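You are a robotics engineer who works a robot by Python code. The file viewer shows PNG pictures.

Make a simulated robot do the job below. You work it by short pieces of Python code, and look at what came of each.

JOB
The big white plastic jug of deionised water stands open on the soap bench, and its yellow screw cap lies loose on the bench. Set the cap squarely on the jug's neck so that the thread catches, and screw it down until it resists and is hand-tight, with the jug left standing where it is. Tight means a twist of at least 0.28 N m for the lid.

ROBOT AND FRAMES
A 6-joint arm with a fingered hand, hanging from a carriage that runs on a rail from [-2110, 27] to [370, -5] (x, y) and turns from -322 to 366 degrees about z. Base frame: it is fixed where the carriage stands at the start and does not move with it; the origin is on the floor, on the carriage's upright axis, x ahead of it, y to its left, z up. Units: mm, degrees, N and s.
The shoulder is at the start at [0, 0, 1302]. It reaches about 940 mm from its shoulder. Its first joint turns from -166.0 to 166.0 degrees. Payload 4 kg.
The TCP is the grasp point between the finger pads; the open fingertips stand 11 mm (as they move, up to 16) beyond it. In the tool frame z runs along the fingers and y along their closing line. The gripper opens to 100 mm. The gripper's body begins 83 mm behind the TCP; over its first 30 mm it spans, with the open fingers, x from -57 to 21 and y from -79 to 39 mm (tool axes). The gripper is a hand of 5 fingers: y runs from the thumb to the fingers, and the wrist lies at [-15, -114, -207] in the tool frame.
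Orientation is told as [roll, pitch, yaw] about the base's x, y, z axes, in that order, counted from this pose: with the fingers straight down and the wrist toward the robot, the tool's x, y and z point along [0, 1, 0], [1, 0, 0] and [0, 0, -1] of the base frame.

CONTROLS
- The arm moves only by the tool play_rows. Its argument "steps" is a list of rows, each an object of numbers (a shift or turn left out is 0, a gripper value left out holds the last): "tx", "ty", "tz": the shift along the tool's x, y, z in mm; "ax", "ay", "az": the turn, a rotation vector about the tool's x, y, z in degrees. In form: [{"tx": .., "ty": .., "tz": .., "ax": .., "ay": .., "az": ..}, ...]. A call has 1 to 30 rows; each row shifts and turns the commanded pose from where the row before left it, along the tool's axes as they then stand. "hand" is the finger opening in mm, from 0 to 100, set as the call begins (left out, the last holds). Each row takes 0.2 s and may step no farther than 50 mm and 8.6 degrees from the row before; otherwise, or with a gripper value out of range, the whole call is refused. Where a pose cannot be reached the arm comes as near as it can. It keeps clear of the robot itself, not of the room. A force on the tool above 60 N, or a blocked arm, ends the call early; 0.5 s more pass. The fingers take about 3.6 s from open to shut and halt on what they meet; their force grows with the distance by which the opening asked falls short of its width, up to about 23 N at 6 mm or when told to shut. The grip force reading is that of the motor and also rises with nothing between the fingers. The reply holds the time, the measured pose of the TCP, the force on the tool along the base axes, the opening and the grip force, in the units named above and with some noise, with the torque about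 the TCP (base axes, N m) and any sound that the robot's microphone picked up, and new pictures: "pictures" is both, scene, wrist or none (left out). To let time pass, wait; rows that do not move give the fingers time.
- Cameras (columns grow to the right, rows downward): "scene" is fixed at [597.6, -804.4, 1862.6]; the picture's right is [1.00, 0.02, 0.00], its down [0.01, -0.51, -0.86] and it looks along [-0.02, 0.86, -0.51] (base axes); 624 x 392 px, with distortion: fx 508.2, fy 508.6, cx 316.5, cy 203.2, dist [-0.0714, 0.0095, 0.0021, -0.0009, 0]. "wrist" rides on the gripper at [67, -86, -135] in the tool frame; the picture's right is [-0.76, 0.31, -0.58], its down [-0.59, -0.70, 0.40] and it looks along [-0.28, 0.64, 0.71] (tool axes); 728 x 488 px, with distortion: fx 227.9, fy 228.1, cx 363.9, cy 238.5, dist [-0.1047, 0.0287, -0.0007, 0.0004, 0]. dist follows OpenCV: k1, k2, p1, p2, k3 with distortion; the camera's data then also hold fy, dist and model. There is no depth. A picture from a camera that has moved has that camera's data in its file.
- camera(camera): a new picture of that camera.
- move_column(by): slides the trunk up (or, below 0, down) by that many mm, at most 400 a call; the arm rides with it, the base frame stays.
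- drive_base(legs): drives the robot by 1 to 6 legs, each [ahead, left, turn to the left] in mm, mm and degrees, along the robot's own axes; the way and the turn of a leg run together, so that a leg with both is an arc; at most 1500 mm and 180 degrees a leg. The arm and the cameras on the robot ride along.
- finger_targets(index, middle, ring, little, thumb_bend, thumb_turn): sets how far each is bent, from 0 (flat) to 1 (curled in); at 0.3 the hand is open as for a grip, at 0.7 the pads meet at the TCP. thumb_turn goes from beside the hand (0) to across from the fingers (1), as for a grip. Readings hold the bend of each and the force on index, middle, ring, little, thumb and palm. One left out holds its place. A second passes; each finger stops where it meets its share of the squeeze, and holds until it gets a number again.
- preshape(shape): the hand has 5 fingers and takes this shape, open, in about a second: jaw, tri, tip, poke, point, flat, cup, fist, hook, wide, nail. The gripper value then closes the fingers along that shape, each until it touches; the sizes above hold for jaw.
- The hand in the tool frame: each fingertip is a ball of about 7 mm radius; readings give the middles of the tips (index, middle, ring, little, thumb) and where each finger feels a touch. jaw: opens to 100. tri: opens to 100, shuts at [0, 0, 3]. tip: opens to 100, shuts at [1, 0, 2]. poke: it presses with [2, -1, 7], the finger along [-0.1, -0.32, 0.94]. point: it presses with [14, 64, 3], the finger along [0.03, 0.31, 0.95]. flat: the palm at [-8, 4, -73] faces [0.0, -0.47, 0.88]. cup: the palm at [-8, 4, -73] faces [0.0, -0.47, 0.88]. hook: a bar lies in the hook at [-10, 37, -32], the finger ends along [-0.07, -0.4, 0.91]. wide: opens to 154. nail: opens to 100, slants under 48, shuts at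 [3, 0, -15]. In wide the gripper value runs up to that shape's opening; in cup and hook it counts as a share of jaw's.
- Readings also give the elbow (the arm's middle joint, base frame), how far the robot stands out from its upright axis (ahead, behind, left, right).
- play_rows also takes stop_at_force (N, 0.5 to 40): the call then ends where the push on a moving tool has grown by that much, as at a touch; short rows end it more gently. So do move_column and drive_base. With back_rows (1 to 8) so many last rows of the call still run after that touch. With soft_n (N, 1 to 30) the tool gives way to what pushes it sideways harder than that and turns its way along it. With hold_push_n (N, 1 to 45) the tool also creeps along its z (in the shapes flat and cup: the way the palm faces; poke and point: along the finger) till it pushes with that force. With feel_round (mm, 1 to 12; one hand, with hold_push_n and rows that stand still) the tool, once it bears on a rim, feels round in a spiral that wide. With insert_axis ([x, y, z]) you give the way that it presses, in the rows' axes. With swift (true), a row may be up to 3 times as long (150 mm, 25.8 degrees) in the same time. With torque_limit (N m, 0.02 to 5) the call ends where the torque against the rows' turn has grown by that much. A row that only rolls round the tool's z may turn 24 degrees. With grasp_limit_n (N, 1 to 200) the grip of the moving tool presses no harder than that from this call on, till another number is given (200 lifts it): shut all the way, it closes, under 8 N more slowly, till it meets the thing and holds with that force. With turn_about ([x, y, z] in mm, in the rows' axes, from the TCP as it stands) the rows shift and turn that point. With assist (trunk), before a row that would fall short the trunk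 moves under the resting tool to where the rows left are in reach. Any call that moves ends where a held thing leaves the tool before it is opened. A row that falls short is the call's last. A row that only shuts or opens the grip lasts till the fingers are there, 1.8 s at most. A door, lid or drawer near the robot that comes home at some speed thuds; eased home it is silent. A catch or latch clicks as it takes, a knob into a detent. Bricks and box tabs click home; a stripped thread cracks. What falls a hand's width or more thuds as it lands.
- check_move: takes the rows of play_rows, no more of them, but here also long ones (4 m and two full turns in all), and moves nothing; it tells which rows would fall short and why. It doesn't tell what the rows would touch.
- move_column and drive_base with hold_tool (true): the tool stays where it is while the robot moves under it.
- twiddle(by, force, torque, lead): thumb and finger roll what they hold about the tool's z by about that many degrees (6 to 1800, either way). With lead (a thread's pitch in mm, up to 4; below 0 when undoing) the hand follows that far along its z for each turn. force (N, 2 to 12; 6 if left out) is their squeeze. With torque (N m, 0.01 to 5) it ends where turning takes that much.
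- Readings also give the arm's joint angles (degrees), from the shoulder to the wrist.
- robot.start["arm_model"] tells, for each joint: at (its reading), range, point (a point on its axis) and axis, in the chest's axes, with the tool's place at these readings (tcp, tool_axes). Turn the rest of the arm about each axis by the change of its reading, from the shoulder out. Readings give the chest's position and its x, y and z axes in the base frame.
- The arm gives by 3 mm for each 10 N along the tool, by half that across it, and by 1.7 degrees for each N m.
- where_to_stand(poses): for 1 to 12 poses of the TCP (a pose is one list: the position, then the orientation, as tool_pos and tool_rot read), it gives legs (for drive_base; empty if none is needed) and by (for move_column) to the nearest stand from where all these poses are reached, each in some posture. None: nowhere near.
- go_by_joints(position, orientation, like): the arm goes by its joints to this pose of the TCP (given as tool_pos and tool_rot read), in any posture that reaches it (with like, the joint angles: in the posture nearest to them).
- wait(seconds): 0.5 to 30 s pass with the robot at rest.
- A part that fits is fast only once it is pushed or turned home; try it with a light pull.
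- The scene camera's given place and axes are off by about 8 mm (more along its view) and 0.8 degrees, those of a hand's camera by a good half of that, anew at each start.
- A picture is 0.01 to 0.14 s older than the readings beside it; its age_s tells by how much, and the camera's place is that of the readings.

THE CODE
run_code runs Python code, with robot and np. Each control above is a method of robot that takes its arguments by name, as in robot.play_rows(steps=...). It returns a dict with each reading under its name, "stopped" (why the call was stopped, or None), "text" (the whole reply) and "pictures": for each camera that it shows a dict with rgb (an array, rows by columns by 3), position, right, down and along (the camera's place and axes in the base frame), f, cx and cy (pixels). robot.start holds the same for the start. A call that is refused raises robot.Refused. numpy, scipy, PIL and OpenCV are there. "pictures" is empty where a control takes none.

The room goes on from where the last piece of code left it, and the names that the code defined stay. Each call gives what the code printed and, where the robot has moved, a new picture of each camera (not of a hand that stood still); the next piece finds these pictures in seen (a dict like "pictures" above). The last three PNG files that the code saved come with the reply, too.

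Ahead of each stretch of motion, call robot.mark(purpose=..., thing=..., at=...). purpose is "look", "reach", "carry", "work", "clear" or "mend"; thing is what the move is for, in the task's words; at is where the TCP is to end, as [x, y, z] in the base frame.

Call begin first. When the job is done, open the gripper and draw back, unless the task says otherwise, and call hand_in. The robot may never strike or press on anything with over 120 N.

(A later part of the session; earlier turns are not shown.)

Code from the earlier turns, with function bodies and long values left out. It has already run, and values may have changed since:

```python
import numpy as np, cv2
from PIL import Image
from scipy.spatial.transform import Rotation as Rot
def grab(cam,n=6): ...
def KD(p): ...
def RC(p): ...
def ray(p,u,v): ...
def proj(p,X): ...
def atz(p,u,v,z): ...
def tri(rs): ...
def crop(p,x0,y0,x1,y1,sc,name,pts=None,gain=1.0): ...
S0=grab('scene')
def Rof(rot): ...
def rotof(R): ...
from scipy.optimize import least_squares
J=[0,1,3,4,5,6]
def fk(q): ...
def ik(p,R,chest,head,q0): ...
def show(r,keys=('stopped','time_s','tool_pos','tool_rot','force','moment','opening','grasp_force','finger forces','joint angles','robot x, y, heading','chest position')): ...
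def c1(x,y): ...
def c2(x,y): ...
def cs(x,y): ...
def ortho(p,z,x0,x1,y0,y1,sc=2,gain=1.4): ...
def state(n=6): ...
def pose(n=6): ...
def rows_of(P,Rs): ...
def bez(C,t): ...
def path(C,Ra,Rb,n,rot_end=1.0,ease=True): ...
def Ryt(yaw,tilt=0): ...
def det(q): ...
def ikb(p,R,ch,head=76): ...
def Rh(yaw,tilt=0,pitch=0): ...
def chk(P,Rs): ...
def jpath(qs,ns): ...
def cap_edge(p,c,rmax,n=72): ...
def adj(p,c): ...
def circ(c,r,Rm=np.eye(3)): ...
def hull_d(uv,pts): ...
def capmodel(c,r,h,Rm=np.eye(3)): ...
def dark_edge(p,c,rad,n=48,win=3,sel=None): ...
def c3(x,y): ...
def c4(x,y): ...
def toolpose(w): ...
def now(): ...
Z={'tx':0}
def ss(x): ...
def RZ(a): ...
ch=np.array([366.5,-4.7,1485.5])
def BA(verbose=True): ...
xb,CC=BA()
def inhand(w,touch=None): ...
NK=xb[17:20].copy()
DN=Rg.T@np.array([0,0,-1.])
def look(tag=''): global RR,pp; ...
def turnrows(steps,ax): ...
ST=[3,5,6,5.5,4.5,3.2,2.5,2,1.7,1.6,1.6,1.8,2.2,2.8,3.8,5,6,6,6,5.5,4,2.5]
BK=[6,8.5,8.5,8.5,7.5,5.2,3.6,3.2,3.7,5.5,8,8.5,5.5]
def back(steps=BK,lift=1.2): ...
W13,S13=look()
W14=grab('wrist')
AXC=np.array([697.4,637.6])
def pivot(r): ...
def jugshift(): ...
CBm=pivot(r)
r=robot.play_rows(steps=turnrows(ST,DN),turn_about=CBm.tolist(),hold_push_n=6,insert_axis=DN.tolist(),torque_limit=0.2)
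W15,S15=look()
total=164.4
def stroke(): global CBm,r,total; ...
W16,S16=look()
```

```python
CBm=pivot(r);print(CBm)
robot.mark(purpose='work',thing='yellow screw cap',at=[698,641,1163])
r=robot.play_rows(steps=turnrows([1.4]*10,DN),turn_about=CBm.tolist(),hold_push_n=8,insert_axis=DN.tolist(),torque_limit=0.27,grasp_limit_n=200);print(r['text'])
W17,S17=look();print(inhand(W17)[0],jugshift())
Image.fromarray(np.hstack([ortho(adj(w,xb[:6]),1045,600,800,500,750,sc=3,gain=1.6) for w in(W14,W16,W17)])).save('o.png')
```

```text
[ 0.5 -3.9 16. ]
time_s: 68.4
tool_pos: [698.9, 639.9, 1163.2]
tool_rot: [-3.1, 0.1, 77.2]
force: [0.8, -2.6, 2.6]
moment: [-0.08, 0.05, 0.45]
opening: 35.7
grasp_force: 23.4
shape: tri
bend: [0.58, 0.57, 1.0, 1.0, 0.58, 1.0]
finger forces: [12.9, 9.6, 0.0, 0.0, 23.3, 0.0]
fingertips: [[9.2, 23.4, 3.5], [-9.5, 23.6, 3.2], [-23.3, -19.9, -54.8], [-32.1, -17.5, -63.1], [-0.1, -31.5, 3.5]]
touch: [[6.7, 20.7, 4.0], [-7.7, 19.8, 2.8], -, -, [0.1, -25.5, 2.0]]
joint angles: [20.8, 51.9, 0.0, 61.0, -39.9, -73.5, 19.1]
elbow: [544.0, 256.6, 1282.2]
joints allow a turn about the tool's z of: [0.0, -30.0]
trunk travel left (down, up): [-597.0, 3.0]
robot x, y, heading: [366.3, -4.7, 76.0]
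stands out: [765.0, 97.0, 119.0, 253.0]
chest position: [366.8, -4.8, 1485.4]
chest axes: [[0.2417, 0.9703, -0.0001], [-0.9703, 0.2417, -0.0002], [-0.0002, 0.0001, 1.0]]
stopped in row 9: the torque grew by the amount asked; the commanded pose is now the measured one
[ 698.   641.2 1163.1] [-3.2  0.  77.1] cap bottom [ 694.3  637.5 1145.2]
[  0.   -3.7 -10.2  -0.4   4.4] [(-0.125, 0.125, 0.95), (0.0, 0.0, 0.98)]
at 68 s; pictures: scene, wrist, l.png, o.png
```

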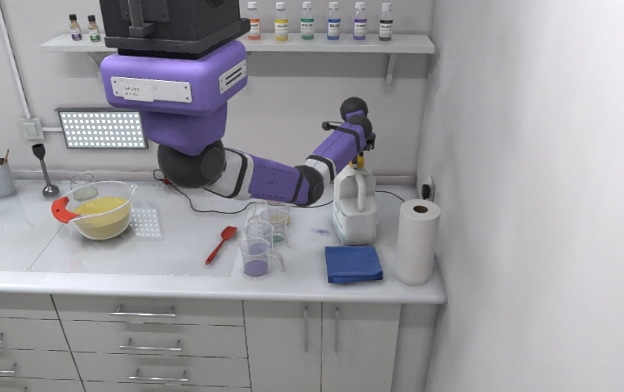

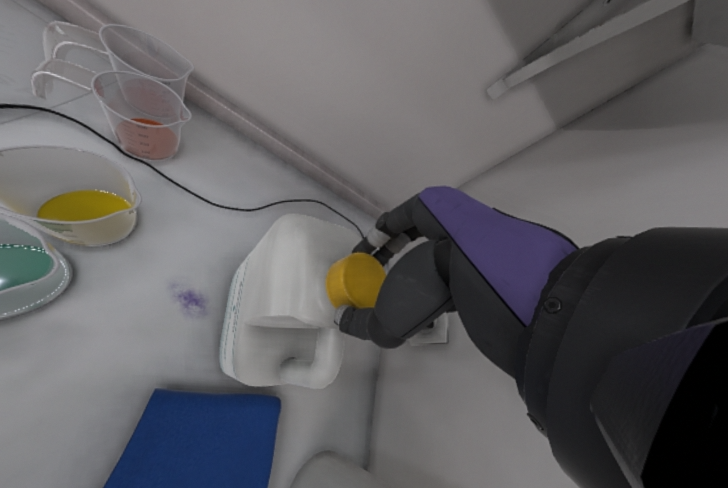

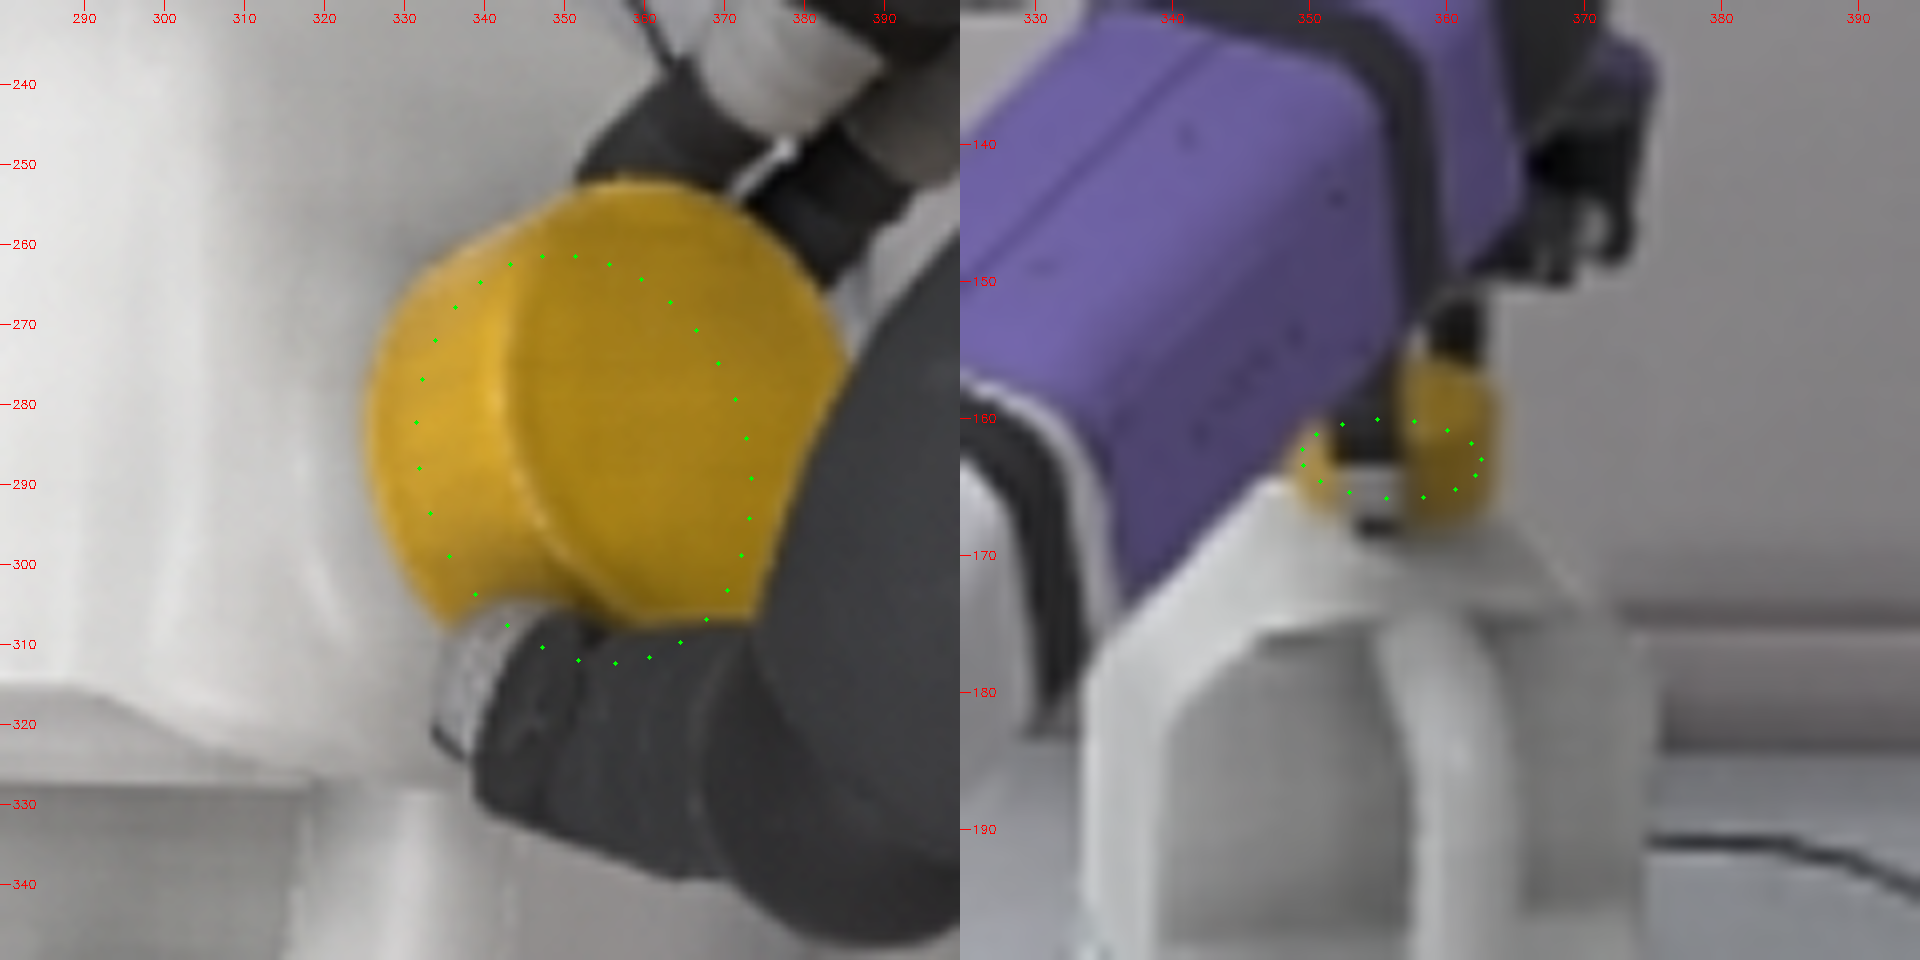

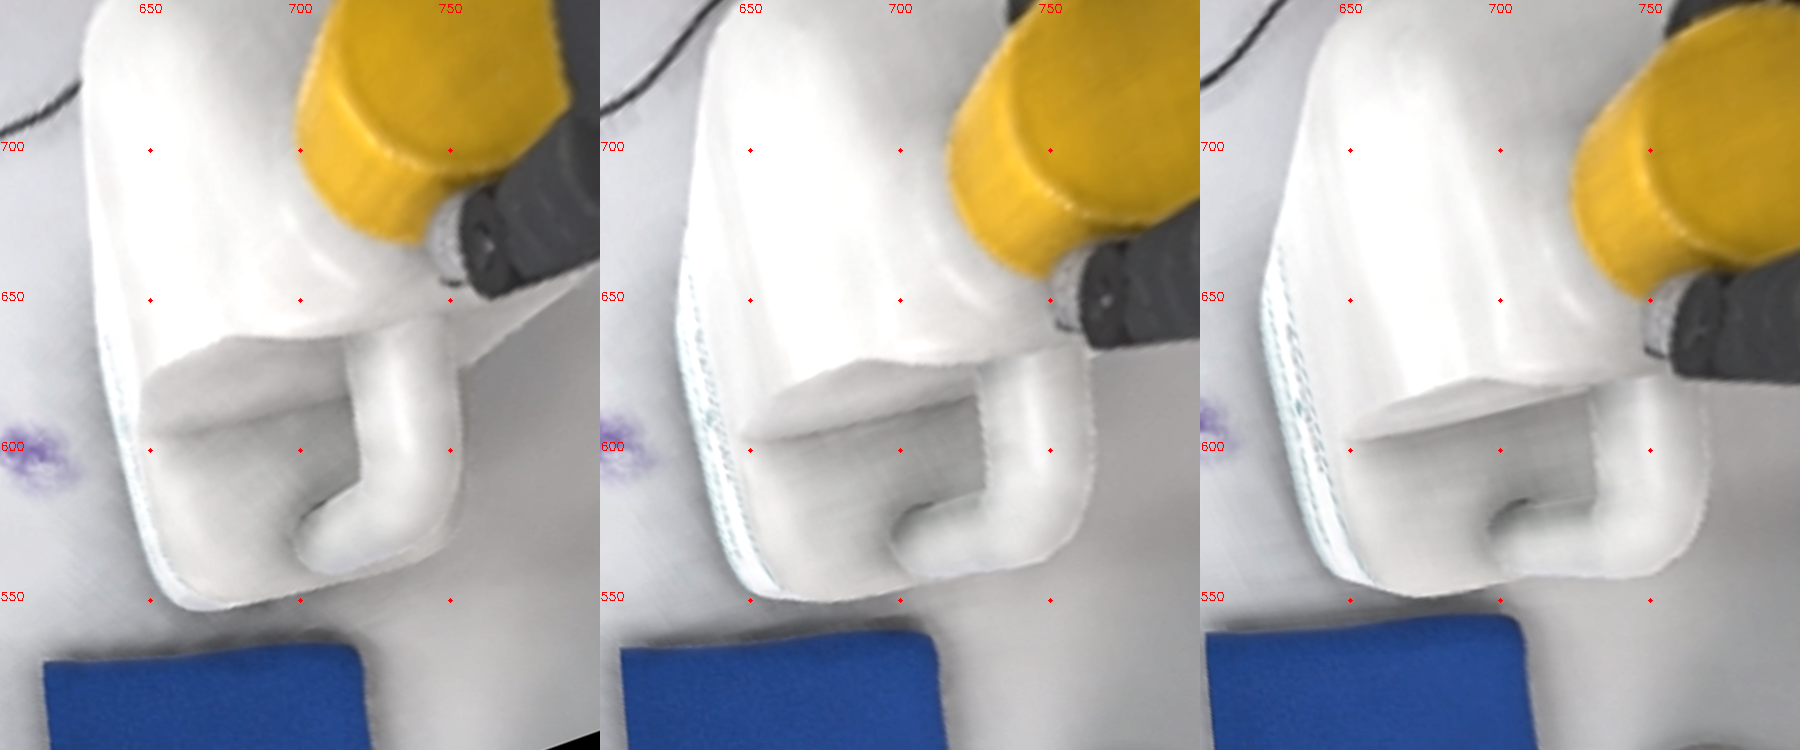

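```python
p0=np.array(r['tool_pos']);Ra=Rof(r['tool_rot']);tg=np.array([665,535,1285.])
P,_=path([p0,p0+[0,0,95],tg],Ra,Ra,9)
u=np.linspace(0,1,10)
Rs=[RZ(-5*ss(x))@Ra@Rot.from_euler('x',-48*ss((x-.05)/.95),degrees=True).as_matrix() for x in u]
q=np.array(r['joint angles'])[J];ok=True
for a,b in zip(P,Rs):
    q,e,pts=ik(a,b,ch,76,q);print(a,q,round(e,1),det(q),pts[2],'thumb',a+b@[0,-44,4]);ok&=e<1
rw=rows_of(P,Rs);mx=max(np.linalg.norm([w['ax'],w['ay'],w['az']]) for w in rw)
c=chk(P,Rs);print(c,mx)
if ok and c.startswith('every') and mx<8.6:
    robot.mark(purpose='clear',thing='yellow screw cap',at=tg.tolist())
    r=robot.play_rows(steps=[Z]+rw,hand=72);print(r['text'])
    Sf=grab('scene',10);crop(Sf,225,130,445,290,7,'s.png');print(jugshift())
```

```text
[ 698.9  639.9 1163.2] [ 21.   51.9  60.9 -40.5 -73.3  19.5] 0.0 -0.594 [ 547.1  253.5 1285.7] thumb [ 689.4  596.9 1159.3]
[ 698.8  639.5 1174.9] [ 21.3  52.5  61.8 -43.7 -73.9  22.7] 0.0 -0.595 [ 550.   254.2 1289.4] thumb [ 689.1  596.6 1170.5]
[ 698.   637.1 1192.6] [ 22.3  51.2  66.9 -48.4 -73.1  27.6] 0.0 -0.632 [ 551.5  247.6 1282.3] thumb [ 688.2  594.6 1185.5]
[ 695.9  630.6 1213.8] [ 23.5  48.   75.5 -52.4 -71.   32.3] 0.0 -0.68 [ 549.8  234.  1265. ] thumb [ 686.1  589.1 1202.1]
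[ 692.   618.4 1235.2] [ 24.9  43.1  86.  -53.4 -67.7  34.4] 0.0 -0.719 [ 543.   213.7 1239.9] thumb [ 682.4  578.9 1217.9]
[ 686.4  601.1 1253.5] [ 26.3  36.8  96.6 -50.5 -63.1  33. ] 0.0 -0.759 [ 529.7  187.8 1210.8] thumb [ 677.4  564.5 1230.5]
[ 679.9  581.2 1267.1] [ 27.5  30.2 105.3 -45.3 -57.3  29.1] 0.0 -0.814 [ 511.3  159.3 1183.3] thumb [ 671.7  548.1 1239.1]
[ 673.7  561.9 1276.3] [ 28.4  24.2 111.5 -40.5 -51.2  25.2] 0.0 -0.874 [ 492.   132.8 1162.2] thumb [ 666.4  532.3 1244.4]
[ 668.5  545.7 1282. ] [ 29.2  19.8 115.4 -37.7 -46.3  22.9] 0.0 -0.909 [ 476.8  112.7 1149. ] thumb [ 661.9  518.8 1247.6]
[ 665.  535. 1285.] [ 30.   17.8 117.7 -37.7 -44.5  22.8] 0.0 -0.897 [ 470.2  102.7 1143.6] thumb [ 658.7  509.2 1249.7]
every row is in reach 8.355569286478806
time_s: 71.8
tool_pos: [663.8, 536.3, 1285.6]
tool_rot: [-5.0, -48.0, 75.1]
force: [0.3, 0.0, -1.2]
moment: [-0.01, 0.0, 0.0]
opening: 73.1
grasp_force: 0.0
shape: tri
bend: [0.41, 0.41, 0.94, 0.96, 0.4, 0.99]
finger forces: [0.0, 0.0, 0.0, 0.0, 0.0, 0.0]
fingertips: [[8.8, 42.5, 2.6], [-9.1, 43.0, 3.8], [-23.4, -15.6, -40.9], [-33.4, -16.9, -48.7], [0.2, -44.4, 2.1]]
joint angles: [28.8, 17.3, 0.0, 118.4, -35.0, -45.4, 21.0]
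elbow: [468.7, 105.3, 1139.1]
joints allow a turn about the tool's z of: [70.0, -40.0]
trunk travel left (down, up): [-597.0, 3.0]
robot x, y, heading: [366.2, -4.7, 76.0]
stands out: [638.0, 96.0, 119.0, 225.0]
chest position: [366.7, -4.8, 1485.6]
chest axes: [[0.2417, 0.9704, 0.0], [-0.9704, 0.2417, 0.0], [0.0, 0.0, 1.0]]
[(-0.25, 0.0, 0.97), (0.125, 0.25, 0.71)]
at 72 s; pictures: scene, wrist, s.png
```

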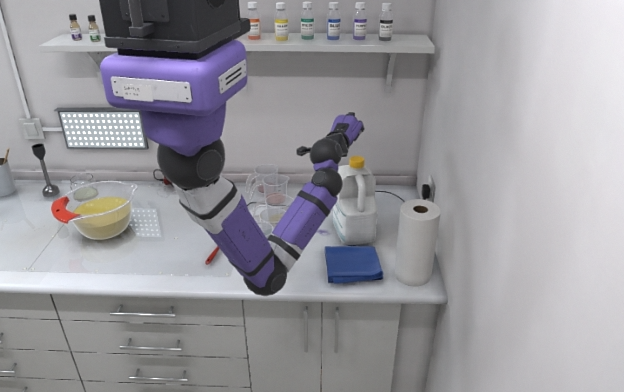

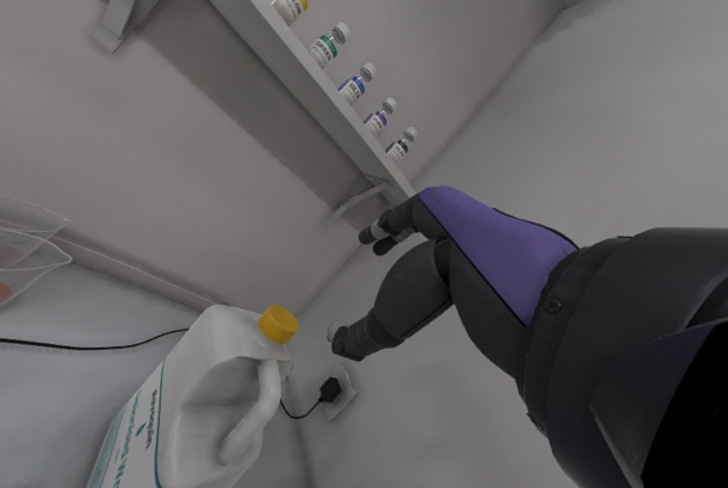

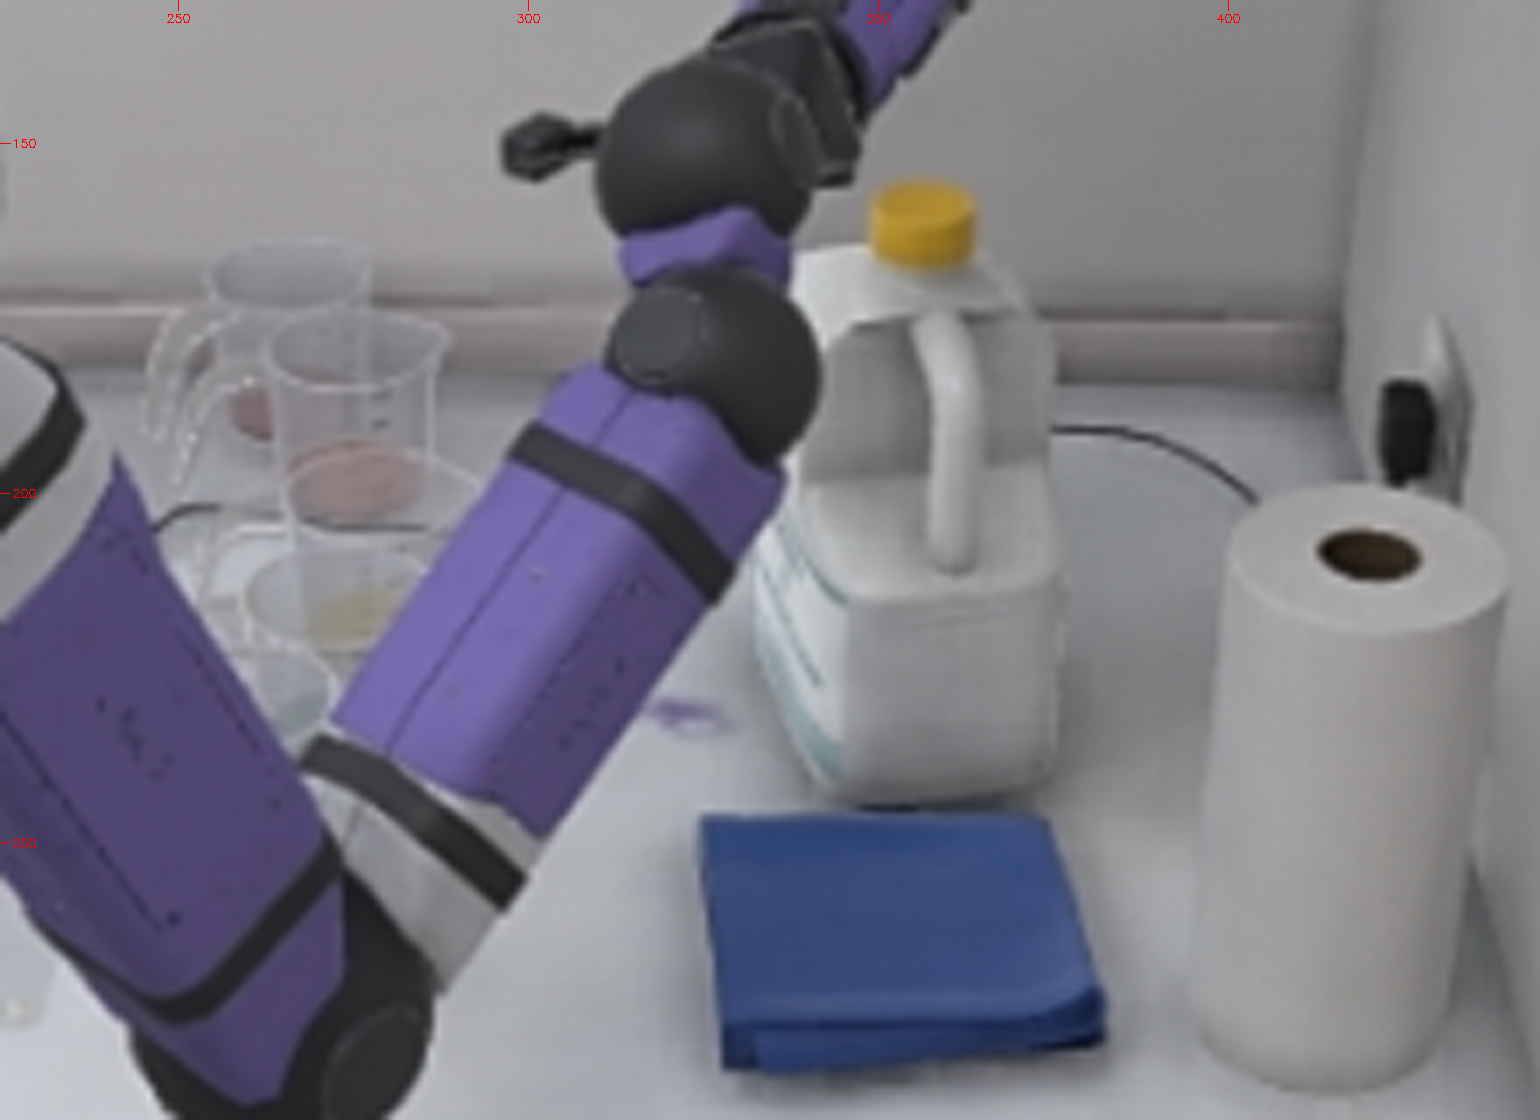

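```python
Wf=grab('wrist',10);Cw=adj(Wf,xb[:6]);Cs=adj(Sf,xb[6:12])
ew=cap_edge(Wf,proj(Cw,NK+[0,0,5])[0],45);es=cap_edge(Sf,proj(Cs,NK+[0,0,5])[0],20)
def f(x):
    m=capmodel(x[:3],xb[15],xb[16],Rot.from_euler('xy',x[3:5],degrees=True).as_matrix())
    return np.r_[hull_d(proj(Cw,m),ew),hull_d(proj(Cs,m),es)]
x=least_squares(f,np.r_[NK+[0,0,16],0,0],loss='soft_l1',f_scale=.4).x;print('cap top, tilt',x,'neck',NK,f(x).std())
crop(Wf,235,285,325,375,10,'w.png',gain=1.6)
```

```text
cap top, tilt [ 698.1  636.5 1172.9   -0.7    0.2] neck [ 697.3  637.  1156.1] 0.17397018115702761
at 72 s; pictures: w.png
```

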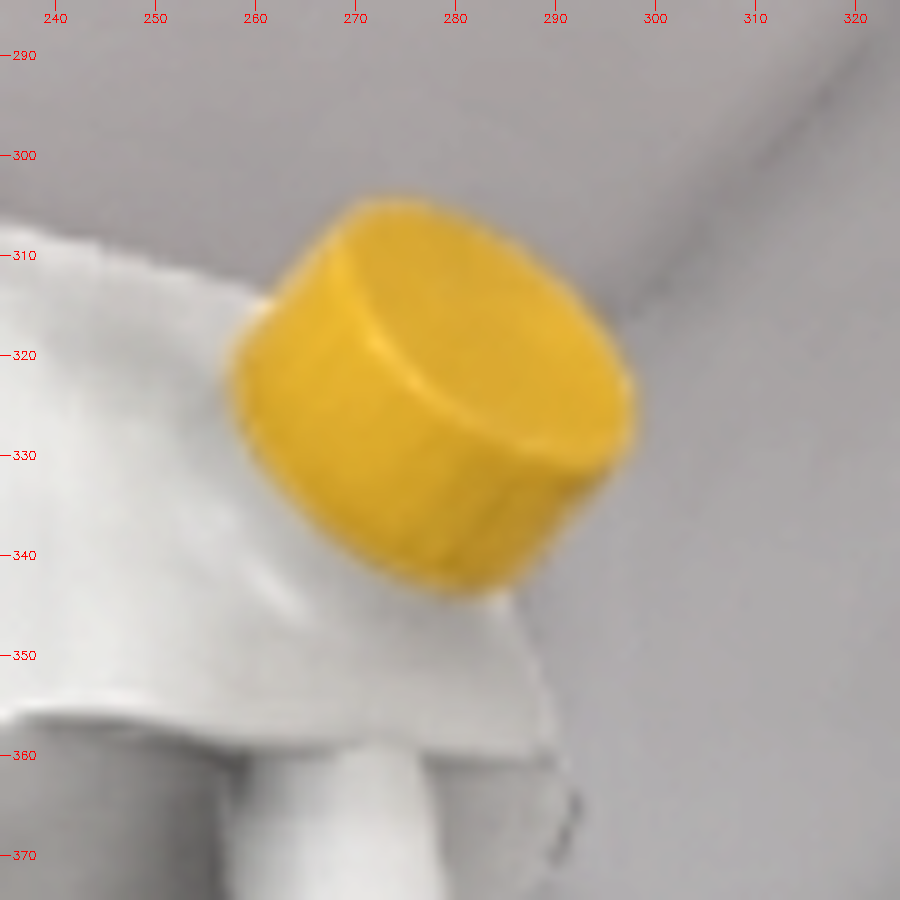

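Request:
hand_in()

```text
Handed in.
```

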